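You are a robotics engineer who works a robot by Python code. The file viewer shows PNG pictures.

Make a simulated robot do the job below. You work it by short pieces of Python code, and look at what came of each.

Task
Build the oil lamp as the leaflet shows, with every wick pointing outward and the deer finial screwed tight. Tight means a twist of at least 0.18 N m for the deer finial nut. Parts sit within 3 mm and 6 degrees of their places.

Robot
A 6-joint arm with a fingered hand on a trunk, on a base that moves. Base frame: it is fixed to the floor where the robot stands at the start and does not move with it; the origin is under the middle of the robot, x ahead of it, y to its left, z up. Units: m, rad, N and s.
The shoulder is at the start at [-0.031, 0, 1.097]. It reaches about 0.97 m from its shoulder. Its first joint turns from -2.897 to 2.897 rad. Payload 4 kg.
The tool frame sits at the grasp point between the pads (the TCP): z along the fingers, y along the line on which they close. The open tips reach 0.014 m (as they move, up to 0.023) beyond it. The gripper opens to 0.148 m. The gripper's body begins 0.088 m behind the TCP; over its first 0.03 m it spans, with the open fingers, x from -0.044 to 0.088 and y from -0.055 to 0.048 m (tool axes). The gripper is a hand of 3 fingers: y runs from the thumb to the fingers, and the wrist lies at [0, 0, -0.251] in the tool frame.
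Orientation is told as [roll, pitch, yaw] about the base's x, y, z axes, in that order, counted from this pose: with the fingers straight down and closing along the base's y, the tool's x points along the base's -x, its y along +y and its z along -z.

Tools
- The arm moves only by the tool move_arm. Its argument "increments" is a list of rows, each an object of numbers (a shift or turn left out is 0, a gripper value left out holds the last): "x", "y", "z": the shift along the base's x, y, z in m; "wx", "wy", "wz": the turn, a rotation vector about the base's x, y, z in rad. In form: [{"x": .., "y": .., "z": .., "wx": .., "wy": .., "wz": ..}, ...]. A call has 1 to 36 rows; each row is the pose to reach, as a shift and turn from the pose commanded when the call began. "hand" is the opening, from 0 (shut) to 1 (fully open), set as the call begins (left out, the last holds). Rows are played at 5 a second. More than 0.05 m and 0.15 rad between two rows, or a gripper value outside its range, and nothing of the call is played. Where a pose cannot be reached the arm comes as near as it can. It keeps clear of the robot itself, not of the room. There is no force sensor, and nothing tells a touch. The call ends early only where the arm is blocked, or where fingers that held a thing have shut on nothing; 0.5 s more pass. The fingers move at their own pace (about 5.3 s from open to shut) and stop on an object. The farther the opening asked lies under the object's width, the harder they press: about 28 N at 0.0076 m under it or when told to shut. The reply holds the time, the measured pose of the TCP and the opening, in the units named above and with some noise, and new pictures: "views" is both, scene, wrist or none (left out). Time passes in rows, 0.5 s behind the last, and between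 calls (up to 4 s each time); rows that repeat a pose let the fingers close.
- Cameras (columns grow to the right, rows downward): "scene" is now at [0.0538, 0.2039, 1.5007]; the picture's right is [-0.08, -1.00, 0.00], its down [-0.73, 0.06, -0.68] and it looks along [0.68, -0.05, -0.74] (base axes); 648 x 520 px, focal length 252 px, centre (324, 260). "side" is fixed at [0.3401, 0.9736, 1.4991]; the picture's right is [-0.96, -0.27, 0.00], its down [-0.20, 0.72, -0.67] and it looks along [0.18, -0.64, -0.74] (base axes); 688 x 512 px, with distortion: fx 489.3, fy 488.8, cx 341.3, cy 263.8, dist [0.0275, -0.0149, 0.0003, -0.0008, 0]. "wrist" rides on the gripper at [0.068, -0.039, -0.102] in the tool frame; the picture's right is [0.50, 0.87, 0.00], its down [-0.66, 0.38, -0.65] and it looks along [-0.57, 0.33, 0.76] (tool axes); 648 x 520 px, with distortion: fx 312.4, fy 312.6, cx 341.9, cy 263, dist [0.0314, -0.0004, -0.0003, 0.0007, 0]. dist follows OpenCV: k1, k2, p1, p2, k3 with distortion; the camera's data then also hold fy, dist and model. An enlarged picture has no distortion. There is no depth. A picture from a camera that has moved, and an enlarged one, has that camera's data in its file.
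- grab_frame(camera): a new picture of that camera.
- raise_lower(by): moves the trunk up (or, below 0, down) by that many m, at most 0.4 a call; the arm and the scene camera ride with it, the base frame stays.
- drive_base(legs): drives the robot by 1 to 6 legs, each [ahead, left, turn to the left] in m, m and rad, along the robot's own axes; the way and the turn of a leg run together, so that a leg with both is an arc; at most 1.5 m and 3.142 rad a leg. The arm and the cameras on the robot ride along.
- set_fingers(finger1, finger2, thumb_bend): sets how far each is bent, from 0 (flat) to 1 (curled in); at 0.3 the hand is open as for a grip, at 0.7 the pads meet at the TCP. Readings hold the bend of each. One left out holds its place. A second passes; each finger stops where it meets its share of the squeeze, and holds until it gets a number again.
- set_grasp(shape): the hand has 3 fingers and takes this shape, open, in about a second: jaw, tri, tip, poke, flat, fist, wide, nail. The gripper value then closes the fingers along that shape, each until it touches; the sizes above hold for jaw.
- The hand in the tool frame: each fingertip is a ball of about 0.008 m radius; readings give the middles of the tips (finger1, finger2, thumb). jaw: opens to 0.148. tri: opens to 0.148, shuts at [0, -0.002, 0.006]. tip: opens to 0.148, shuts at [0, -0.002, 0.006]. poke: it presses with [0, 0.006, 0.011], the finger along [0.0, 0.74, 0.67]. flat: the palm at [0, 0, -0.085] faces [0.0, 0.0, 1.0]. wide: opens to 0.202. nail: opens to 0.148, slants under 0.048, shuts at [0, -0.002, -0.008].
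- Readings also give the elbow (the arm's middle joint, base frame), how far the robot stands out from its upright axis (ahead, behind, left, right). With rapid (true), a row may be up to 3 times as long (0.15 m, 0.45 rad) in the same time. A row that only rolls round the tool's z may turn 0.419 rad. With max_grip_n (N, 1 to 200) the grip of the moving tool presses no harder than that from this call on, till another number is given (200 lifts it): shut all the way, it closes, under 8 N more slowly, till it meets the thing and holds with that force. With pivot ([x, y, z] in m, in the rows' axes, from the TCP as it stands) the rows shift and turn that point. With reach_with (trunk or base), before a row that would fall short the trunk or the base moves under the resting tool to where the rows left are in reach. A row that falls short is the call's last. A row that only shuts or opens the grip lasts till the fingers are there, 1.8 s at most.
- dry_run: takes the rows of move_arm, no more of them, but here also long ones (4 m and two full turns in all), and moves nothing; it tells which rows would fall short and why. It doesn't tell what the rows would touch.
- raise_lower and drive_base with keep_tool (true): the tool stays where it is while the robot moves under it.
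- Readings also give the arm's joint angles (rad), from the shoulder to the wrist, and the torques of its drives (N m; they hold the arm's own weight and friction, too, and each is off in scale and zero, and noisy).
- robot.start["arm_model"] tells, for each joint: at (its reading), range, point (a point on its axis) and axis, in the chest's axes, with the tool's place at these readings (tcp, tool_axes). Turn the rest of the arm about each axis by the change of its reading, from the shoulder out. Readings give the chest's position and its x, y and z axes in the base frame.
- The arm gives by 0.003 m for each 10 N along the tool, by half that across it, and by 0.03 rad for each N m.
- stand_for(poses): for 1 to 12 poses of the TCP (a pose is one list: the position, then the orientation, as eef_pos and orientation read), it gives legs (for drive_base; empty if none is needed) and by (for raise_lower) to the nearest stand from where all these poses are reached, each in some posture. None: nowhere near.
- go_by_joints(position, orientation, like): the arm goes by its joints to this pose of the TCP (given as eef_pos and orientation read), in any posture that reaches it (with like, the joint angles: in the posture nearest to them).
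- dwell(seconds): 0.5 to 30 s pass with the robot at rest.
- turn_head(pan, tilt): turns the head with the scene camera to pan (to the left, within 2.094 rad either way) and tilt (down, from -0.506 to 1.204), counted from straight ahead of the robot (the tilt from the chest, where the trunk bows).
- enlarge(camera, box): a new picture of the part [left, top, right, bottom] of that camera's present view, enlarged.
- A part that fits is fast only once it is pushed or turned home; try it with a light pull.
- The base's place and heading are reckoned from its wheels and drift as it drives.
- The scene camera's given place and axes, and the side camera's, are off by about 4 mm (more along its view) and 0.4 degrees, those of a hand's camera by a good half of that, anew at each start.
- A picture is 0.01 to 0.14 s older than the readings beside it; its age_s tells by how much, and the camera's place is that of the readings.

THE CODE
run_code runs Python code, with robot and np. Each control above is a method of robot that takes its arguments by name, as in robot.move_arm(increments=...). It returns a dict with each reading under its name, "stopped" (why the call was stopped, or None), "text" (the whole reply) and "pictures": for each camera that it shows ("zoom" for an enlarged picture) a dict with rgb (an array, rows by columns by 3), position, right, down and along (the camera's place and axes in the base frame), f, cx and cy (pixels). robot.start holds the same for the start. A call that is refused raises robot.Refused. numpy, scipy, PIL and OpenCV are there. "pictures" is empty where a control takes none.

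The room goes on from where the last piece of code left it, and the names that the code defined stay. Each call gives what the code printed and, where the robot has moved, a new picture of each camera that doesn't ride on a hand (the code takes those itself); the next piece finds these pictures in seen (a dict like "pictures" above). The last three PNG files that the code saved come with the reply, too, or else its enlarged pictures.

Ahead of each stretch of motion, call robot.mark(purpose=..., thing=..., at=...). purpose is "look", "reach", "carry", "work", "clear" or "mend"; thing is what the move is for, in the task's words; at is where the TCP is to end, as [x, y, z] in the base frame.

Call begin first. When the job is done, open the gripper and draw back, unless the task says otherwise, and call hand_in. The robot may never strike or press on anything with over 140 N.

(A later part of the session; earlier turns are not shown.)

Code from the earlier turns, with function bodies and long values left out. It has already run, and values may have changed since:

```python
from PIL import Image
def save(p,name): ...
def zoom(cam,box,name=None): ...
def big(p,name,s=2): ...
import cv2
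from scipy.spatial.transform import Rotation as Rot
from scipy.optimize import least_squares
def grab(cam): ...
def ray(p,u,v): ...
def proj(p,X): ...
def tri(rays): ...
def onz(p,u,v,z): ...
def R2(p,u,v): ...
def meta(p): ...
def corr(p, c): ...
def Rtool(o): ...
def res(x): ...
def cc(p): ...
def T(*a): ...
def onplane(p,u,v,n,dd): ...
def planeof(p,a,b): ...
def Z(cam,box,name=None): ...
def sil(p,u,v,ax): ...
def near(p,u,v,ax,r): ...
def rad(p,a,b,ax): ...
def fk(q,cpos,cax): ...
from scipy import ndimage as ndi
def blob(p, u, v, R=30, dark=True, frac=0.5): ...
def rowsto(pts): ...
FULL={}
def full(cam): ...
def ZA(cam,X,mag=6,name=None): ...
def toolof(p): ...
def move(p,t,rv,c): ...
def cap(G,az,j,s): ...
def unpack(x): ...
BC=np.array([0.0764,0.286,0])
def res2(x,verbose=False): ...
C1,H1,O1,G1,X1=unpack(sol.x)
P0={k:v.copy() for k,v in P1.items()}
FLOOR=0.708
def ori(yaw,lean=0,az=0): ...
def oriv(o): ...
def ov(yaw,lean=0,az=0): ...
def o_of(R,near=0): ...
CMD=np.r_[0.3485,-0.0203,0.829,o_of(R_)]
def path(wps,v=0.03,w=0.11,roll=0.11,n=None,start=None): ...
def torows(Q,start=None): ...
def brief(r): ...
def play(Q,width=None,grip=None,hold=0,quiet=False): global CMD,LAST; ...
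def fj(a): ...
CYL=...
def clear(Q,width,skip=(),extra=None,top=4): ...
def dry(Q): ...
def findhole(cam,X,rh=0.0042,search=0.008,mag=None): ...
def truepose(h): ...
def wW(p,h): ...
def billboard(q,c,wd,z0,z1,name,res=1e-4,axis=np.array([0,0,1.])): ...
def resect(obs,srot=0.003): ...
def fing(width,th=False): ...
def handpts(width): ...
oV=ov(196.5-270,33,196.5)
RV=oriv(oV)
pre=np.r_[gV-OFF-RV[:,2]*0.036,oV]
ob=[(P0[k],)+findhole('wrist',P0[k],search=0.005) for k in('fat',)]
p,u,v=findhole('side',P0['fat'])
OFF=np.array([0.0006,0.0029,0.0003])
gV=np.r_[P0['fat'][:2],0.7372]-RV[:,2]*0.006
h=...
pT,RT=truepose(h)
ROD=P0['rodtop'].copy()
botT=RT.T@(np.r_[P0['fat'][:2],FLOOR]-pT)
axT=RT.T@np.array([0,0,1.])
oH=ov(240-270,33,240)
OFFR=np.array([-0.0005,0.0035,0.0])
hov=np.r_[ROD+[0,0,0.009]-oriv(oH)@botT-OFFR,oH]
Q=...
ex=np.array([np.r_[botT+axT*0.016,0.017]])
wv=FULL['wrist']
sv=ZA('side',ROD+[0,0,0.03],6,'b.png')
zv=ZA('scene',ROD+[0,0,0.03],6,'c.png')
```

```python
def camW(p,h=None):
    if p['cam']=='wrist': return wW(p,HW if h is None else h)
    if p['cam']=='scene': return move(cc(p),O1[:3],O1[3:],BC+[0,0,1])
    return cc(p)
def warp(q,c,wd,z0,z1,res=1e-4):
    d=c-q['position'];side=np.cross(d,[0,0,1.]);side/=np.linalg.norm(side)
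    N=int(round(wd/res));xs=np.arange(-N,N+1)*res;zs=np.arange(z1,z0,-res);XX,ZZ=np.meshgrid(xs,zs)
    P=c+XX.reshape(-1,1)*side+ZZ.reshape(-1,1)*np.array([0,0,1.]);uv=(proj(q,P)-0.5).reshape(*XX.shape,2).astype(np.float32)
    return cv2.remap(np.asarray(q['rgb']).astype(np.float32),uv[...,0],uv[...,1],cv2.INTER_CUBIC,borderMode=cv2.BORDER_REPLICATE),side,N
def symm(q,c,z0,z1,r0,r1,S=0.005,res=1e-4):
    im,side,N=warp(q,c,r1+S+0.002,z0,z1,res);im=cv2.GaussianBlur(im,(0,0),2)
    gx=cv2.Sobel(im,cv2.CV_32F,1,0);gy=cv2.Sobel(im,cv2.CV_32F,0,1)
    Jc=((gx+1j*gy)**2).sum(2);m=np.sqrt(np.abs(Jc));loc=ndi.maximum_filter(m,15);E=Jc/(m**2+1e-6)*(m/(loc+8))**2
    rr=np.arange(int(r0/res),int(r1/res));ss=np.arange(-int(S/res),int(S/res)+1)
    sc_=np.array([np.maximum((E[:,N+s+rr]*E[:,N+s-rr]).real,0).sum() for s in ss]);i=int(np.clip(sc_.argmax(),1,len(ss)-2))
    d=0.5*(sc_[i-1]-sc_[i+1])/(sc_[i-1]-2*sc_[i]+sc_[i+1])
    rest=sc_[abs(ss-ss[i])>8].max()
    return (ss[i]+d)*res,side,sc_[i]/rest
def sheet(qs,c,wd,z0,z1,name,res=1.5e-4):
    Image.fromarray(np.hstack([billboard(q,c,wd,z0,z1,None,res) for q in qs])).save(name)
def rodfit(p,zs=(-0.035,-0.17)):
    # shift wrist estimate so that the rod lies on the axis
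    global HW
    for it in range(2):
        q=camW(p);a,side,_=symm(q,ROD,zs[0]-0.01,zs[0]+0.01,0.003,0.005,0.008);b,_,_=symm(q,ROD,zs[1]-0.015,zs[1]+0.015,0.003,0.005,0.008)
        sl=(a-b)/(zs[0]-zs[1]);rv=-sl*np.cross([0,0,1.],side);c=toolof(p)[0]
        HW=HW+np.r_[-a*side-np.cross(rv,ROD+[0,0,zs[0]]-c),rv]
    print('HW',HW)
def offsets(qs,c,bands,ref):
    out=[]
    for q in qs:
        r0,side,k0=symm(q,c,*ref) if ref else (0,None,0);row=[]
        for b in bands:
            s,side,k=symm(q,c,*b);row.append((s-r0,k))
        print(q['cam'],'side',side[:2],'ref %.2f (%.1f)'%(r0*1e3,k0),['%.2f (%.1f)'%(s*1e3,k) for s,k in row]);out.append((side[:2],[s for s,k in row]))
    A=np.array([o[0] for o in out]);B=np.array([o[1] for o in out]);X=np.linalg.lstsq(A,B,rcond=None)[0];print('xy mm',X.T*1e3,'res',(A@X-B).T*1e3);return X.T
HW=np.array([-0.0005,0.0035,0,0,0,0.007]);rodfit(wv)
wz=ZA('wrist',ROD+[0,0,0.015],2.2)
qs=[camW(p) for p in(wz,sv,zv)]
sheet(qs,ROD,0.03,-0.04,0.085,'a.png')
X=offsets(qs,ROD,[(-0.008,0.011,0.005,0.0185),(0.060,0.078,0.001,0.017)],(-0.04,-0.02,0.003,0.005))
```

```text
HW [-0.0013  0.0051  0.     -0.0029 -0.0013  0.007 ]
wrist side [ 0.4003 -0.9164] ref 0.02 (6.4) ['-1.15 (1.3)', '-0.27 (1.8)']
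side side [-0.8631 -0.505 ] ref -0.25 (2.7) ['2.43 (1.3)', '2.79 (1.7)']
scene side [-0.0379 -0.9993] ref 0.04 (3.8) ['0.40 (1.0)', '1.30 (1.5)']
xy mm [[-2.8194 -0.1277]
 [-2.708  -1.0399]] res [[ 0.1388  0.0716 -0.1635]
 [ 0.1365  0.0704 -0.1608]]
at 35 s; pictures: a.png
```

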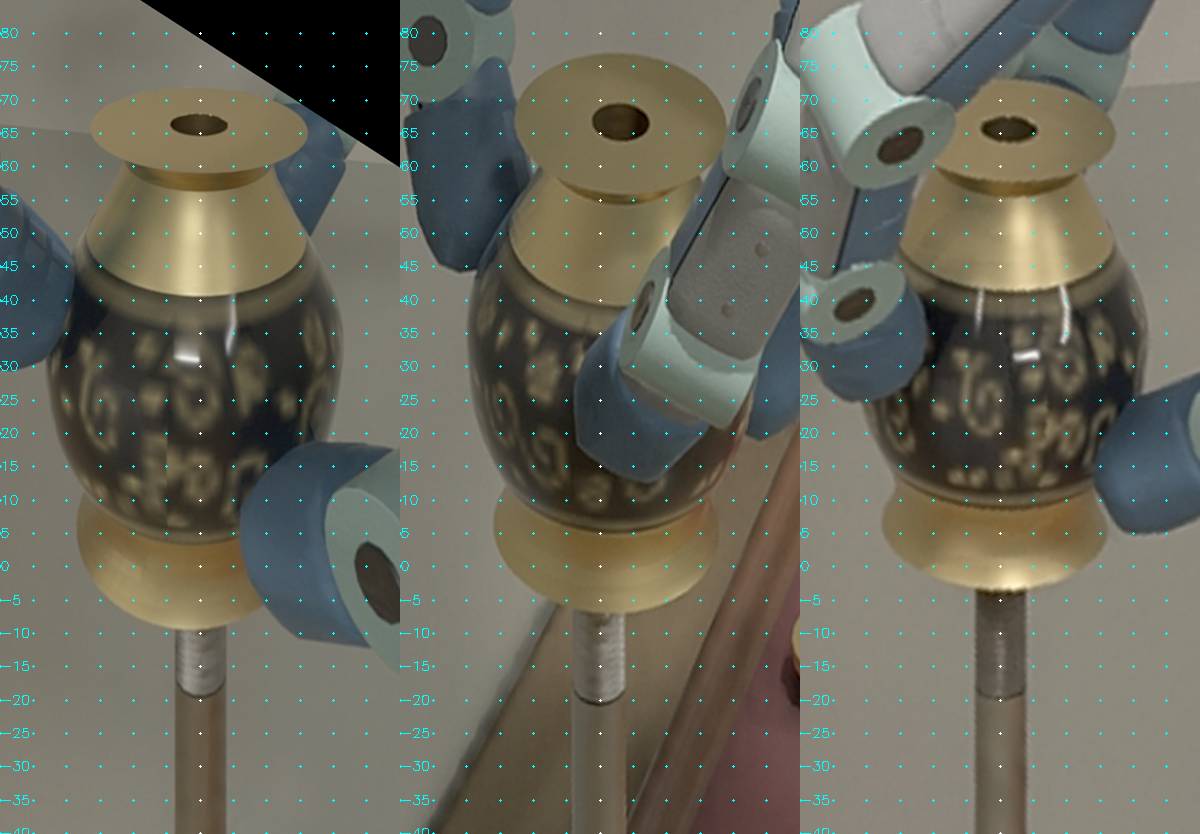

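```python
def frame(tx,ty):
    return Rot.from_rotvec([-ty,tx,0]).as_matrix()
def cpts(x,r_,h_,ang):
    return x[:3]+np.stack([r_*np.cos(ang),r_*np.sin(ang),np.full(len(ang),h_)],1)@frame(x[3],x[4]).T
def fitc(qs,x0,circ,searches=(0.003,0.0015,0.0008,0.0005),stilt=0.2,freer=True,name=None,box=None,verbose=True,zprior=None):
    # circ: (r,h,halfarc deg around the side facing the camera; negative = far side)
    x=np.r_[x0,np.zeros(len(circ))];ims=[cv2.GaussianBlur(np.asarray(q['rgb']).astype(np.float32),(0,0),0.8) for q in qs]
    for S in searches:
        M=[]
        for q,im in zip(qs,ims):
            d=q['position']-x[:3];a0=np.arctan2(d[1],d[0]);sc_=q['f']/(-d@q['along'])
            for j,(r_,h_,arc) in enumerate(circ):
                if isinstance(arc,dict): arc=arc.get(q['cam'],0)
                if arc==0: continue
                ang=a0+(np.pi if arc<0 else 0)+np.radians(np.linspace(-arc,arc,int(max(24,abs(arc)*r_*40))))
                uv=proj(q,cpts(x,r_+x[5+j],h_,ang));tg=proj(q,cpts(x,r_+x[5+j],h_,ang+0.01))-uv;nn=np.stack([tg[:,1],-tg[:,0]],1);nn/=np.linalg.norm(nn,axis=1)[:,None]
                Sp=max(min(S,r_*0.7)*sc_,2.0);ts=np.arange(-Sp,Sp+0.01,0.25);P=(uv[:,None]+nn[:,None]*ts[None,:,None]-0.5).astype(np.float32)
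                I=np.stack([ndi.map_coordinates(im[...,c],[P[...,1],P[...,0]],order=3,mode='nearest') for c in range(3)],-1)
                g=np.gradient(I,axis=1);g=np.sqrt(g.mean(2)**2+4*((g-g.mean(2,keepdims=True))**2).sum(2));k=g.argmax(1)
                ok=(k>0)&(k<len(ts)-1)&(g.max(1)>0.8)&(uv.min(1)>3)&(uv[:,0]<im.shape[1]-3)&(uv[:,1]<im.shape[0]-3)
                M.append((q,j,ang[ok],(uv+nn*ts[k][:,None])[ok],nn[ok],sc_))
        def rs(x):
            r=[((proj(q,cpts(x,circ[j][0]+x[5+j],circ[j][1],a))-e)*nn).sum(1)/sc_/1e-4 for q,j,a,e,nn,sc_ in M if len(a)]
            pr=[x[3:5]/stilt,x[5:]/(0.0003 if freer and S<0.002 else 0.00001)]
            if zprior is not None: pr.append([(x[2]-zprior[0])/zprior[1]])
            r=np.concatenate(r);fs=max(S/1e-4/6,1.0);r=np.sign(r)*fs*np.sqrt(np.log1p((r/fs)**2))
            return np.concatenate([r]+pr)
        s=least_squares(rs,x,x_scale=np.r_[[1e-3]*3,.02,.02,[1e-3]*len(circ)]);x=s.x
    if verbose:
        print('fit',x[:3],'tilt deg',np.degrees(x[3:5]),'dr mm',x[5:]*1e3,'inliers',[ '%s%d:%d'%(q['cam'][:2],j,(abs(((proj(q,cpts(x,circ[j][0]+x[5+j],circ[j][1],a))-e)*nn).sum(1))/sc_<1.5e-4).sum()) for q,j,a,e,nn,sc_ in M if len(a)])
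    if name:
        c,wd,z0,z1=box;out=[]
        for q in qs:
            res_=wd*2/420;im=billboard(q,c,wd,z0,z1,None,res_);d=c-q['position'];side=np.cross(d,[0,0,1.]);side/=np.linalg.norm(side);m=np.cross(side,[0,0,1.]);a0=np.arctan2(-d[1],-d[0])
            for j,(r_,h_,arc) in enumerate(circ):
                if isinstance(arc,dict): arc=arc.get(q['cam'],0)
                if arc==0: continue
                for X in cpts(x,r_+x[5+j],h_,a0+(np.pi if arc<0 else 0)+np.radians(np.linspace(-arc,arc,30))):
                    dd=X-q['position'];Y=q['position']+dd*(d@m)/(dd@m)-c;cv2.circle(im,(int(round((Y@side+wd)/res_)),int(round((z1-Y[2])/res_))),1,(255,0,0),-1)
            out.append(im)
        Image.fromarray(np.hstack(out)).save(name)
    return x[:5]
def rodalign(q,zc=-0.03,hh=0.009):
    # shift the camera sideways so that the rod seen in it lies on the ROD axis
    s,side,k=symm(q,ROD,zc-hh,zc+hh,0.003,0.005,0.003);print(q['cam'],'rod off %.2f (%.1f)'%(s*1e3,k));q=dict(q);q['position']=q['position']-s*side;return q
FATC=[(0.00425,0.0596,180),(0.016,0.0596,180),(0.017,0.0,100)]
qs=[rodalign(q) for q in qs]
x=fitc(qs[1:],np.r_[ROD+[-0.0018,0.0008,0.005],-0.015,-0.03],FATC);print(x[:3]-ROD)
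x=fitc(qs,x,FATC,name='a.png',box=(ROD,0.03,-0.03,0.085));print(x[:3]-ROD)
```

```text
wrist rod off 0.02 (6.6)
side rod off -0.26 (2.8)
scene rod off 0.04 (3.8)
fit [0.7057 0.3472 0.9424] tilt deg [-1.2004 -2.0629] dr mm [-0.0143 -0.0562 -0.0493] inliers ['si0:30', 'si1:101', 'si2:65', 'sc0:21', 'sc1:66', 'sc2:48']
[-0.0019  0.001   0.0075]
fit [0.7057 0.3472 0.9425] tilt deg [-1.2259 -2.0289] dr mm [-0.0137 -0.0311 -0.0217] inliers ['wr0:2', 'wr1:7', 'wr2:3', 'si0:30', 'si1:100', 'si2:63', 'sc0:20', 'sc1:56', 'sc2:38']
[-0.0019  0.001   0.0076]
at 35 s; pictures: a.png
```

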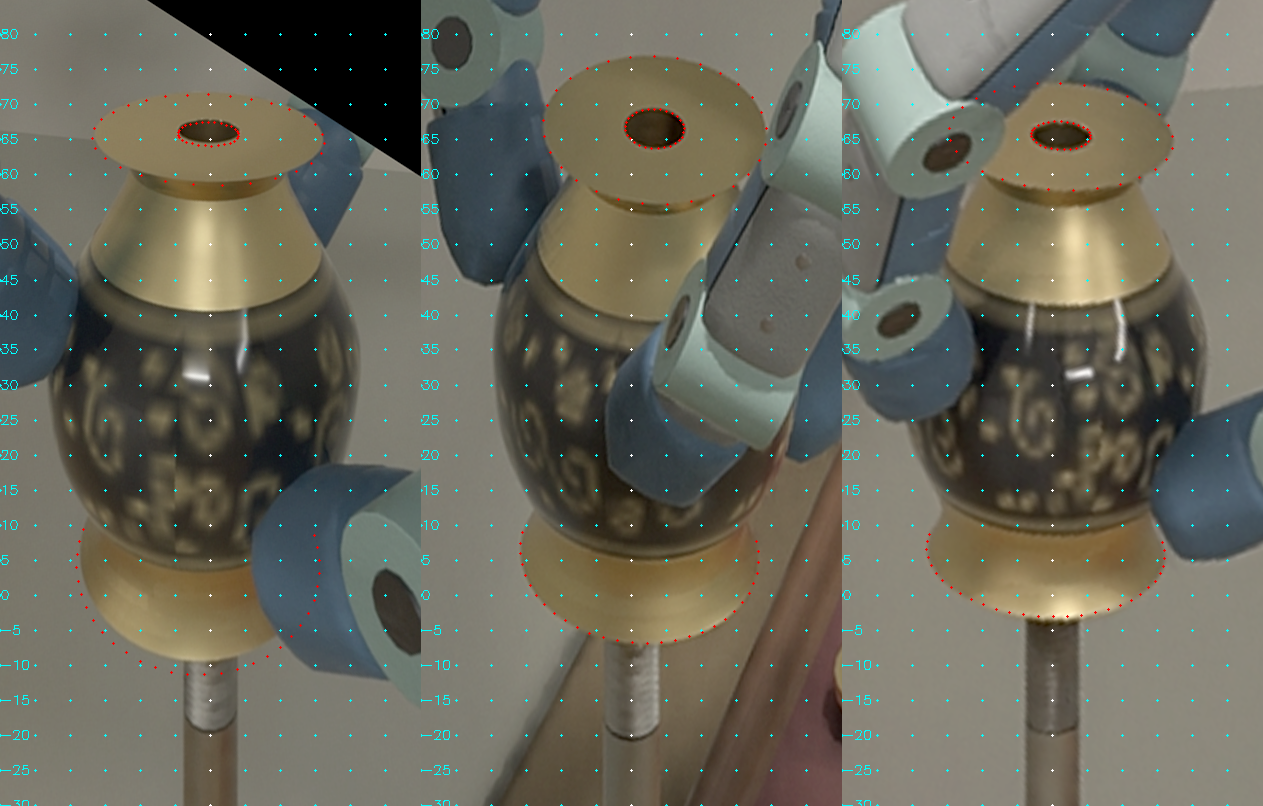

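```python
OFFR=np.array([-0.0013,0.005,-0.0006])
def aligned(x,target,tilt=True,dyaw=0):
    Rc=Rot.from_euler('z',dyaw,degrees=True).as_matrix()@(frame(x[3],x[4]).T if tilt else np.eye(3))
    tcpW=CMD[:3]+OFFR
    return np.r_[target+Rc@(tcpW-x[:3])-OFFR,o_of(Rc@oriv(CMD[3:]),CMD[3])]
def look(x0,circ,zc=-0.03,cz=0.03,name='a.png',box=None,cams=('side','scene'),**kw):
    global QS
    QS=[camW(ZA(c,np.r_[x0[:2],x0[2]+cz])) for c in cams]
    if zc is not None: QS=[rodalign(q,zc) for q in QS]
    x=fitc(QS,x0,circ,name=name,box=box or (ROD,0.035,x0[2]-ROD[2]-0.035,x0[2]-ROD[2]+0.08),**kw);print('rel mm',(x[:3]-ROD)*1e3);return x
play(path([aligned(x,ROD+[0,0,0.002])],n=3))
x=look(np.r_[ROD+[0,0,0.002],0,0],FATC)
```

```text
t 35.6 stopped None | eef [0.7088, 0.3392, 0.9733] [0.539, 0.003, -0.524] w 0.0387 bend [0.6, 0.6, 0.59] 
 tips [[0.0229, 0.0126, 0.0057], [-0.0237, 0.0132, 0.0058], [-0.0002, -0.0272, 0.0047]] 
 q [1.482, 0.541, 0.0, 1.264, 0.777, 1.196, -1.422] tau [3.69, -17.02, -0.19, -6.06, 0.67, -0.18, 0.08] chest [0.0622, 0.2309, 0.9546]
 cmd [  0.7093   0.3378   0.9725 -30.0139 -15.2785 -26.5474] cam-cmd [ 0.0006  0.0008 -0.0008] [-0.1219 -0.0427 -0.2234]
side rod off -0.26 (2.8)
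scene rod off -0.03 (3.9)
fit [0.7078 0.3452 0.9375] tilt deg [-0.0027 -0.4946] dr mm [-0.0344 -0.0441 -0.0691] inliers ['si0:30', 'si1:89', 'si2:65', 'sc0:25', 'sc1:74', 'sc2:53']
rel mm [ 0.2351 -1.0024  2.622 ]
at 36 s; pictures: scene, side, a.png
```

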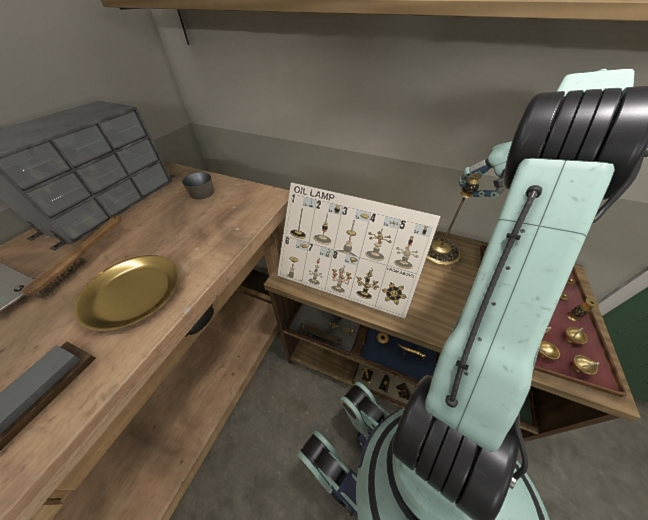

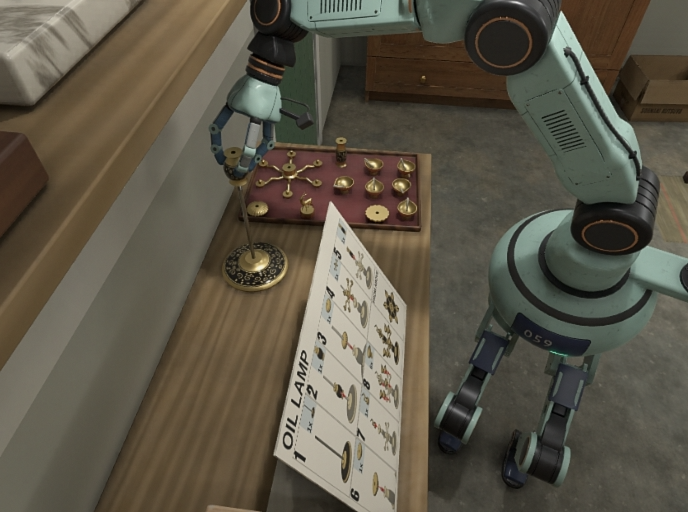

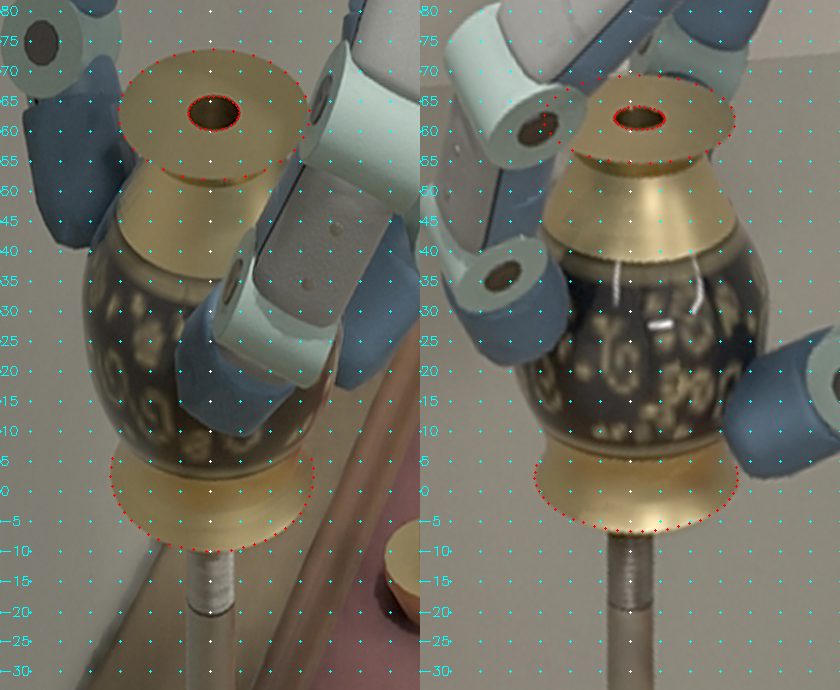

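```python
def eef(): return np.array(LAST['eef_pos']),Rtool(LAST['orientation'])
def inhand(x):
    p_,R_=eef();return R_.T@(x[:3]-p_-OFFE),R_.T@frame(x[3],x[4])[:,2]
OFFE=np.array([-0.0008,0.0032,0.0])
print(inhand(x))
a=aligned(x,ROD+[0,-0.0001,0.0012]);b=a+[0,0,-0.009,0,0,0]
play(np.vstack([path([a],n=2),path([b],n=5,start=a)]))
x=look(np.r_[ROD+[0,0,-0.0075],0,0],FATC,zc=-0.045);print(inhand(x))
```

```text
(array([ 0.0014, -0.0164,  0.0319]), array([-0.0013,  0.5068, -0.862 ]))
t 37.3 stopped None | eef [0.7091, 0.3395, 0.9613] [0.527, 0.0, -0.525] w 0.0387 bend [0.6, 0.6, 0.59] 
 tips [[0.0229, 0.0126, 0.0057], [-0.0237, 0.0132, 0.0058], [-0.0002, -0.0272, 0.0047]] 
 q [1.471, 0.546, 0.0, 1.283, 0.77, 1.173, -1.429] tau [4.02, -17.72, -0.33, -6.06, 0.58, -0.18, 0.03] chest [0.0622, 0.2309, 0.9546]
 cmd [  0.709    0.339    0.9621 -29.947  -15.2555 -26.0646] cam-cmd [ 0.0004  0.0003 -0.0014] [-0.1911  0.1566 -0.127 ]
side rod off -0.21 (3.4)
scene rod off -0.01 (5.3)
fit [0.7081 0.3461 0.9253] tilt deg [ 0.0265 -0.1963] dr mm [-0.0102 -0.0447 -0.058 ] inliers ['si0:30', 'si1:88', 'si2:62', 'sc0:29', 'sc1:70', 'sc2:61']
rel mm [ 0.4662 -0.1228 -9.6222]
(array([ 0.0019, -0.0157,  0.0326]), array([-0.0021,  0.5006, -0.8657]))
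at 37 s; pictures: scene, side, a.png
```

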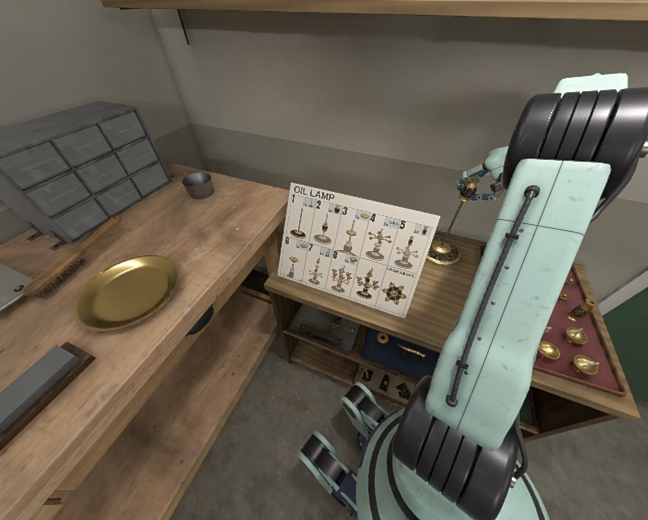

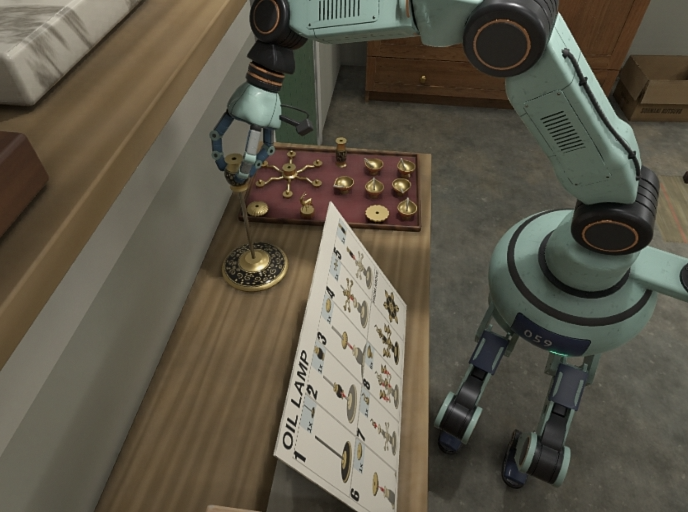

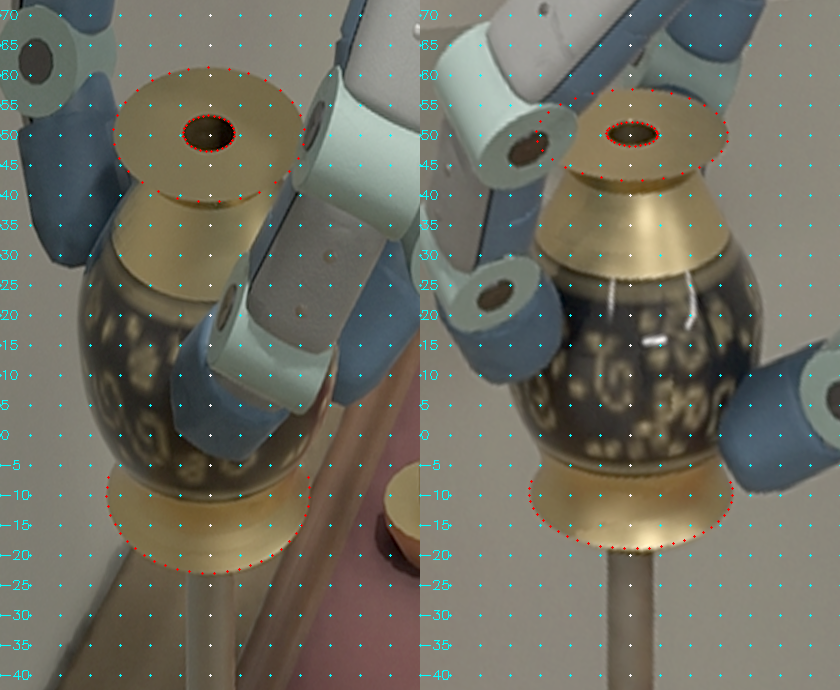

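```python
def pivoted(q,o_new,ptool):
    return np.r_[q[:3]+oriv(q[3:])@ptool-oriv(o_new)@ptool,o_new]
a=CMD+[-0.0003,0,-0.05,0,0,0]
b=pivoted(CMD+[-0.0003,0,-0.117,0,0,0],CMD[3:]+ov(0,2.5,240),np.array([0.0015,0,0.006]))
play(path([a,b],v=0.012),grip=5)
x=look(np.r_[ROD+[0,0,-0.1265],0,0],FATC,zc=-0.16,box=(ROD,0.06,-0.2,0.04));print(inhand(x))
big(QS[1],'b.png');big(full('wrist'),'c.png')
```

```text
t 40.4 stopped None | eef [0.7085, 0.339, 0.846] [0.569, -0.007, -0.524] w 0.0395 bend [0.6, 0.6, 0.59] 
 tips [[0.0234, 0.0141, 0.0062], [-0.0241, 0.014, 0.0056], [-0.0002, -0.0272, 0.0047]] 
 q [1.438, 0.642, 0.0, 1.478, 0.941, 0.951, -1.686] tau [3.84, -18.84, -0.26, -5.45, 0.93, -0.05, 0.02] chest [0.0621, 0.2308, 0.9546]
 cmd [  0.7086   0.3388   0.845  -29.947  -16.5055 -28.2296] cam-cmd [-0.0014  0.0003 -0.0008] [0.0614 0.0367 0.3443]
side rod off 0.12 (5.8)
scene rod off 0.13 (2.8)
fit [0.708  0.3466 0.8096] tilt deg [-0.446  -0.8681] dr mm [ 0.0523 -0.0649 -0.1137] inliers ['si0:19', 'si1:78', 'si2:68', 'sc0:5', 'sc1:26', 'sc2:30']
rel mm [   0.4509    0.4286 -125.3256]
(array([ 0.0022, -0.0162,  0.0328]), array([-0.0078,  0.5244, -0.8515]))
at 40 s; pictures: scene, side, a.png, b.png, c.png
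```

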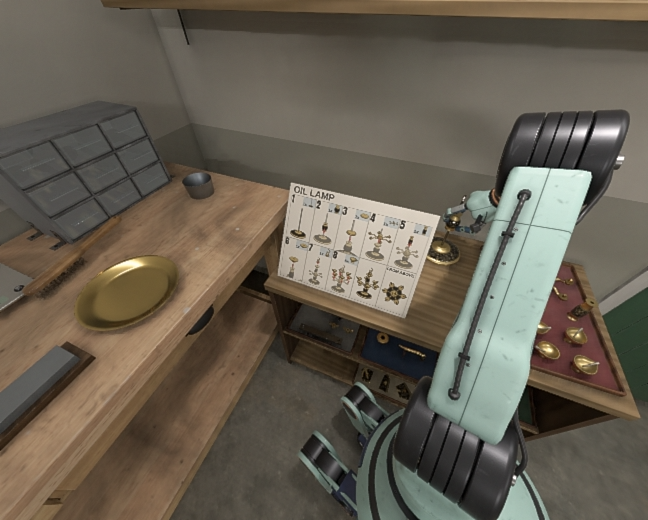

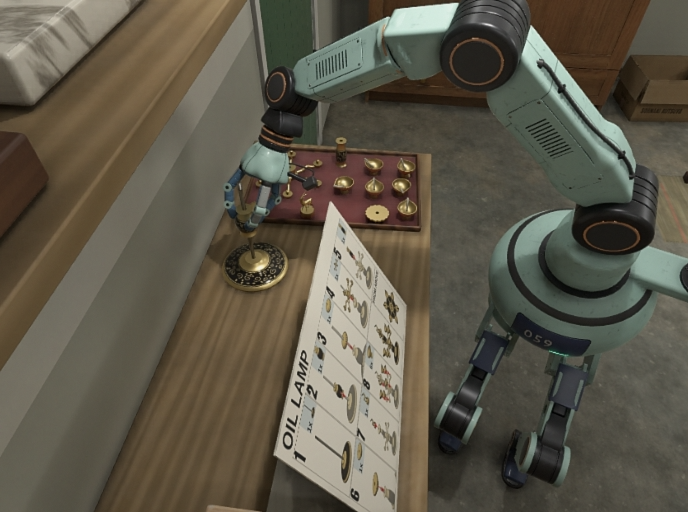

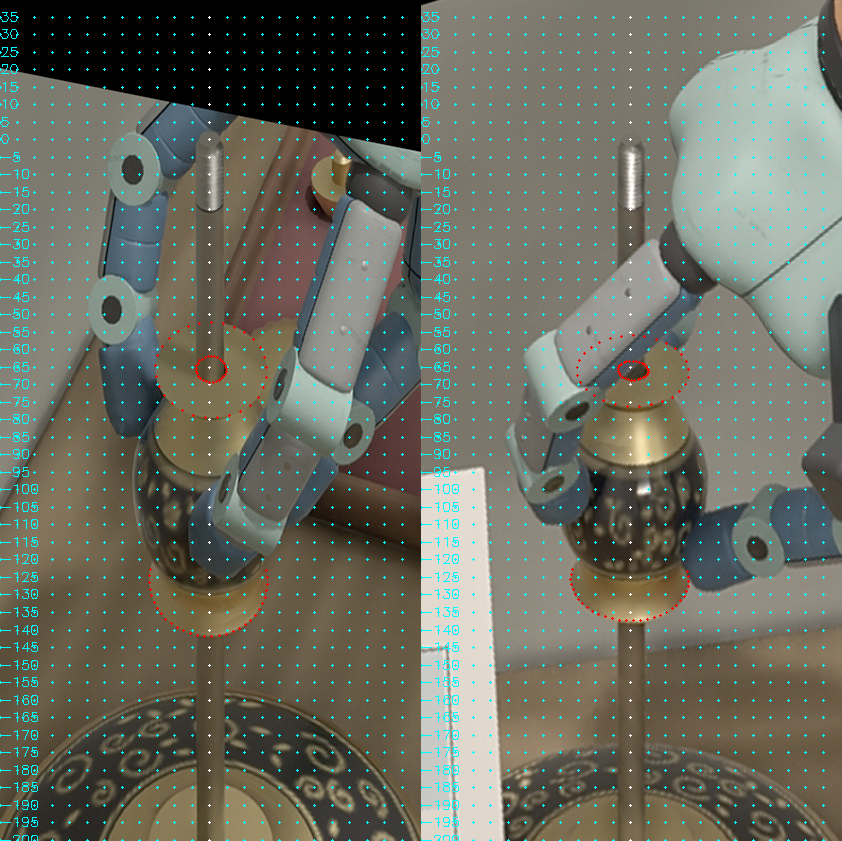

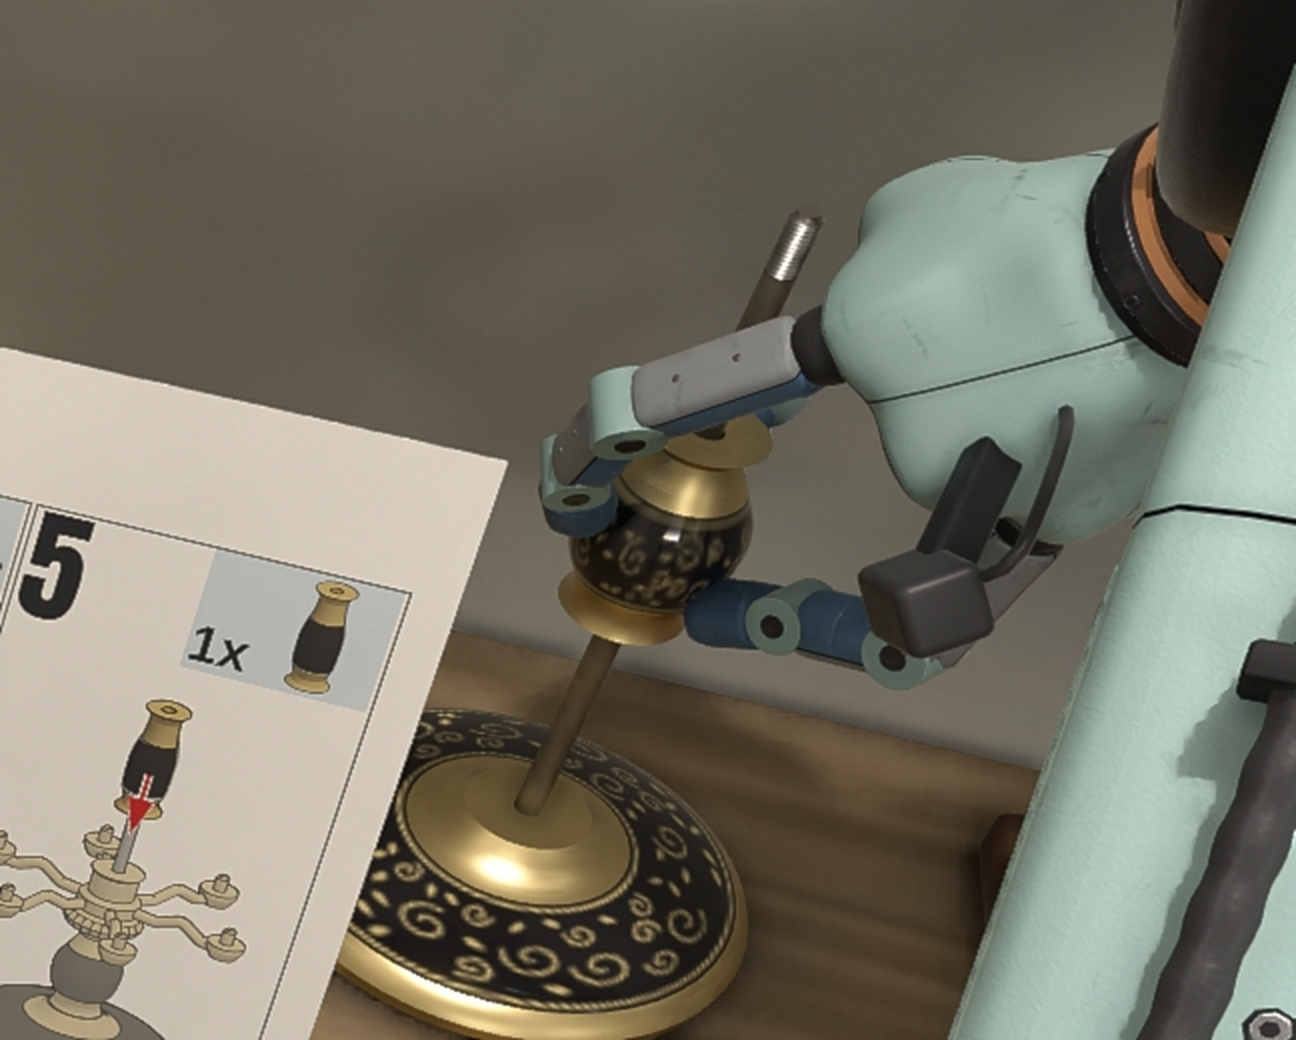

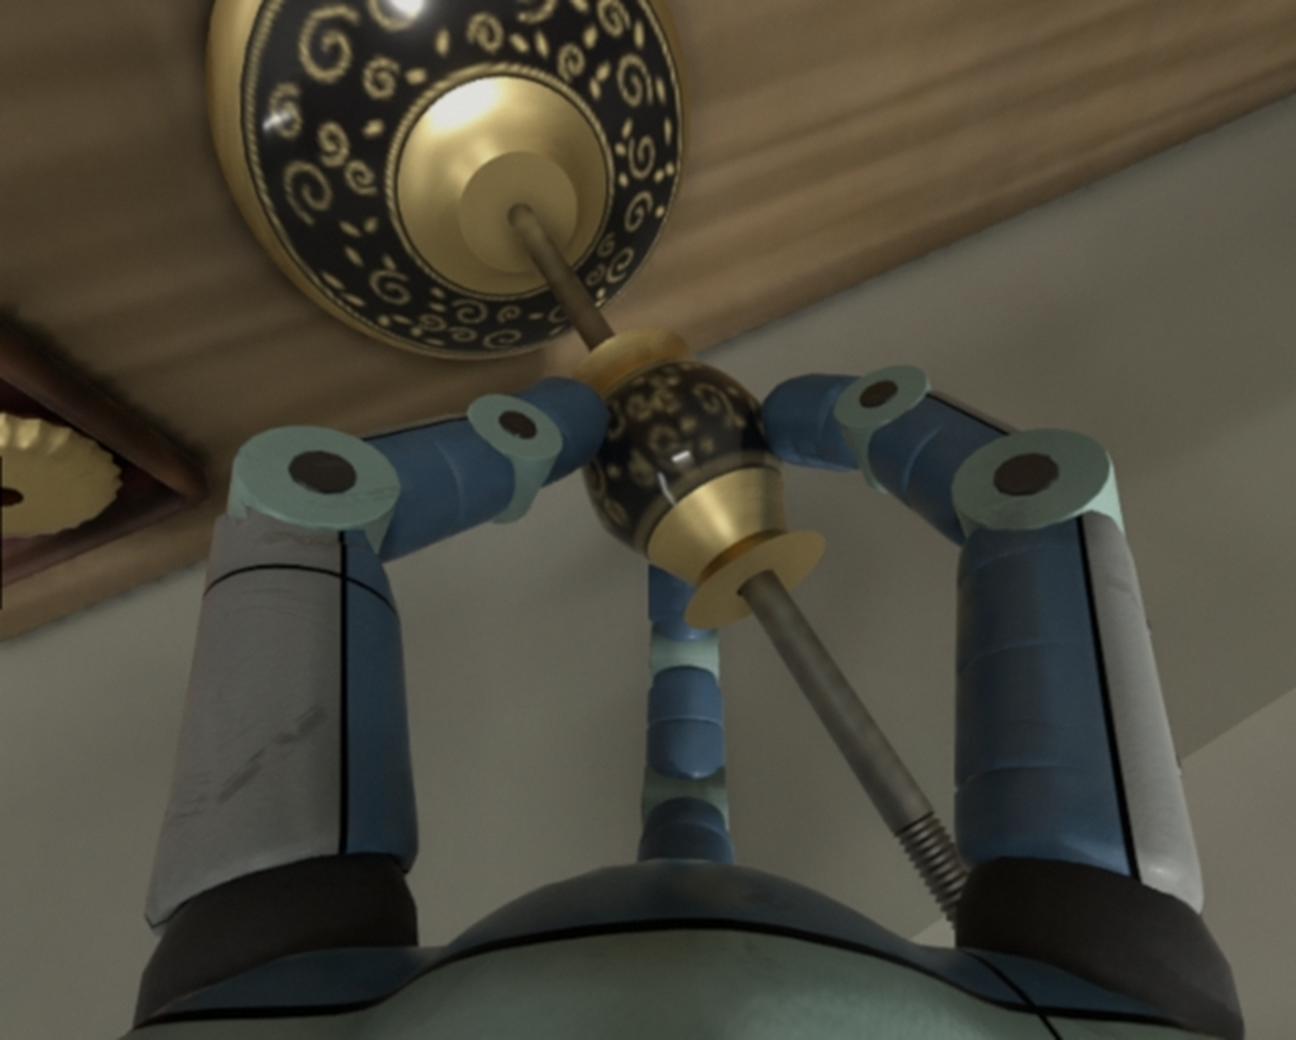

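```python
a=CMD+[-0.0001,0,-0.0772,0,0,0]
robot.mark(purpose='carry',thing='fat vase onto the base',at=[float(v) for v in a[:3]])
play(path([a],v=0.009))
x=look(np.r_[ROD[:2],0.7334,0,0],FATC,zc=-0.03,cz=0.08,box=(ROD,0.06,-0.24,0.01));print(inhand(x))
big(full('wrist'),'c.png')
```

```text
t 43.3 stopped None | eef [0.7073, 0.3389, 0.7687] [0.568, -0.007, -0.526] w 0.0389 bend [0.6, 0.6, 0.59] 
 tips [[0.0234, 0.0141, 0.0062], [-0.023, 0.0138, 0.0066], [-0.0001, -0.028, 0.006]] 
 q [1.408, 0.75, 0.0, 1.525, 1.054, 0.845, -1.838] tau [3.16, -18.05, -0.36, -4.29, 0.36, 0.3, 0.09] chest [0.0621, 0.2308, 0.9546]
 cmd [  0.7085   0.3388   0.7678 -29.947  -16.5055 -28.2296] cam-cmd [-0.0008  0.0006 -0.0021] [0.0675 0.0239 0.2123]
side rod off -0.01 (1.9)
scene rod off -0.00 (3.7)
fit [0.7075 0.3463 0.7328] tilt deg [-0.3851 -0.3306] dr mm [ 0.0908 -0.0765  0.9848] inliers ['si0:18', 'si1:99', 'si2:57', 'sc0:3', 'sc1:25', 'sc2:30']
rel mm [  -0.0683    0.0802 -202.0472]
(array([ 0.0015, -0.0158,  0.0324]), array([-0.0041,  0.5309, -0.8474]))
at 43 s; pictures: scene, side, a.png, c.png
```

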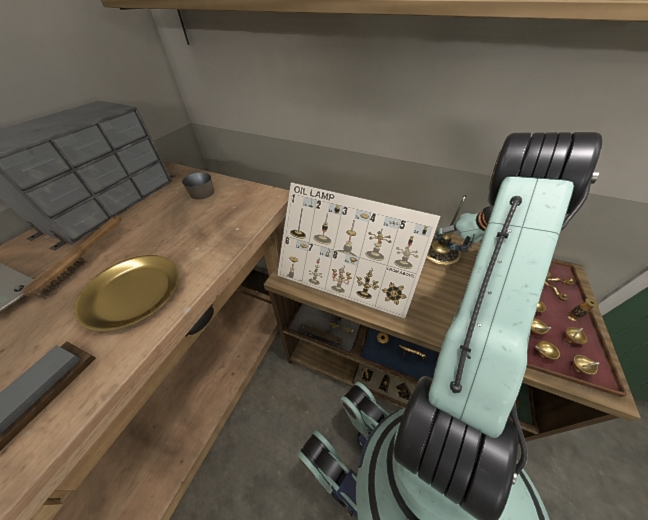

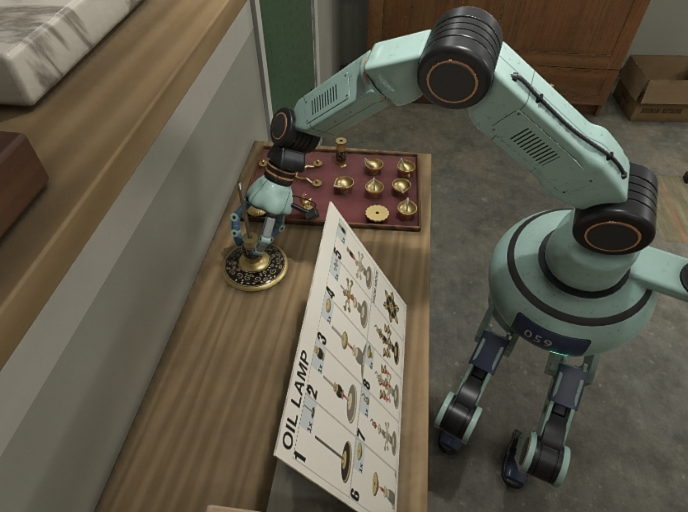

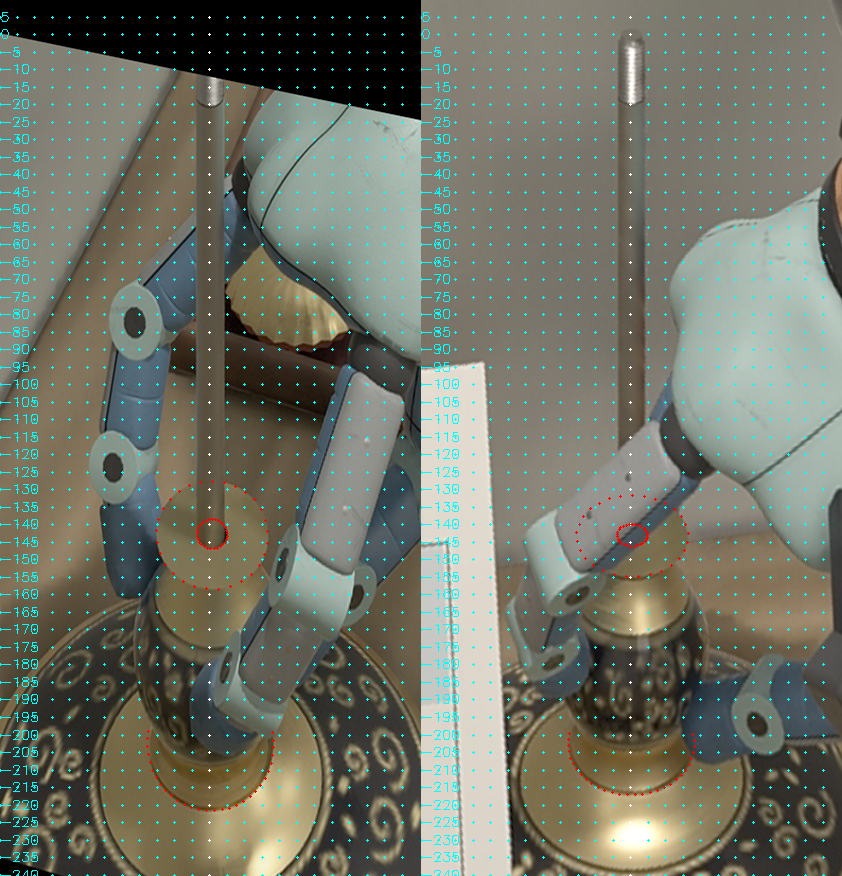

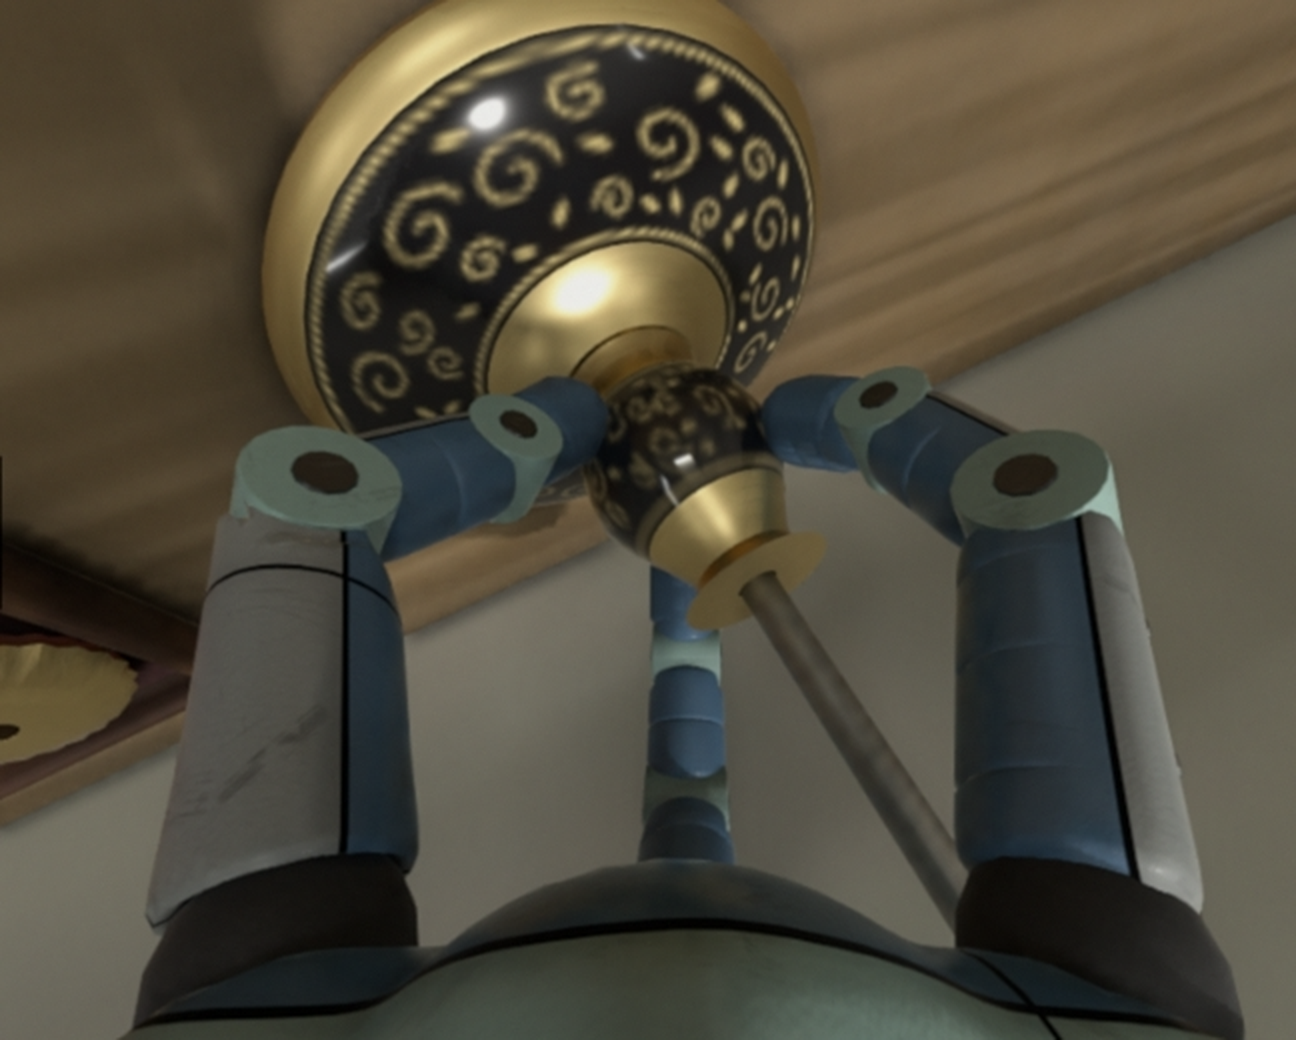

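```python
CYL['vase']=(*ROD[:2],0.022,0.733,0.775);CYL['vasetop']=(*ROD[:2],0.016,0.733,0.793)
def offat(X): # world minus commanded
    return np.array([0.0003,-0.0011,0.0003])+0.0063*np.array([-(X[1]-BC[1]),X[0]-BC[0],0])+[-0.0007,0.0005,0]
D=P0['disc'];oD=ov(15)
back=CMD+np.r_[-oriv(CMD[3:])[:,2]*0.05,0,0,0]
back2=back+[-0.012,-0.03,0.02,5,3,5]
pre=np.r_[np.r_[D[:2],0.756]-offat(D),oD]
Q=path([back,back2,np.r_[pre[:3]+[-0.025,0.02,0.045],ov(8,6,240)],pre],v=0.025);clear(Q,0.057,top=7)
robot.mark(purpose='clear',thing='fat vase',at=[float(v) for v in back[:3]])
play([CMD],width=0.057,quiet=True)
robot.mark(purpose='reach',thing='ribbed disc (step 3)',at=[float(v) for v in pre[:3]])
play(Q)
big(full('wrist'),'a.png');wv=FULL['wrist']
wd=ZA('wrist',D,3,'b.png');sv=ZA('side',D+[0,0,0.01],6,'c.png')
```

```text
clear: [('vase', (-0.0001, 'f1', 0)), ('vasetop', (0.0041, 'f1', 1)), ('rod', (0.0137, 'palm', 0)), ('base', (0.0153, 'th', 0)), ('disc', (0.0229, 'f2', 15)), ('wall', (0.0281, 'f2', 15)), ('floor', (0.0323, 'th', 0))] shelf (0.1997, 'wrist', 7) leaflet (0.0852, 'cam', 0) wall (0.0281, 'f2', 15)
t 48.2 stopped None | eef [0.7672, 0.1789, 0.7587] [0.0, -0.004, 0.264] w 0.0566 bend [0.54, 0.54, 0.54] 
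 tips [[0.0316, 0.0175, 0.0065], [-0.0318, 0.0177, 0.0056], [0.0004, -0.0367, 0.0067]] 
 q [1.466, 1.14, 0.0, 0.665, 0.225, 1.316, -2.026] tau [5.2, -21.95, -0.47, -5.61, 0.03, -0.11, 0.0] chest [0.062, 0.231, 0.9546]
 cmd [ 0.7672  0.1794  0.7557 15.     -0.     -0.    ] cam-cmd [-0.0002 -0.0015  0.0028] [ 0.0475 -0.1816  0.0005]
at 48 s; pictures: scene, side, a.png, b.png, c.png
```

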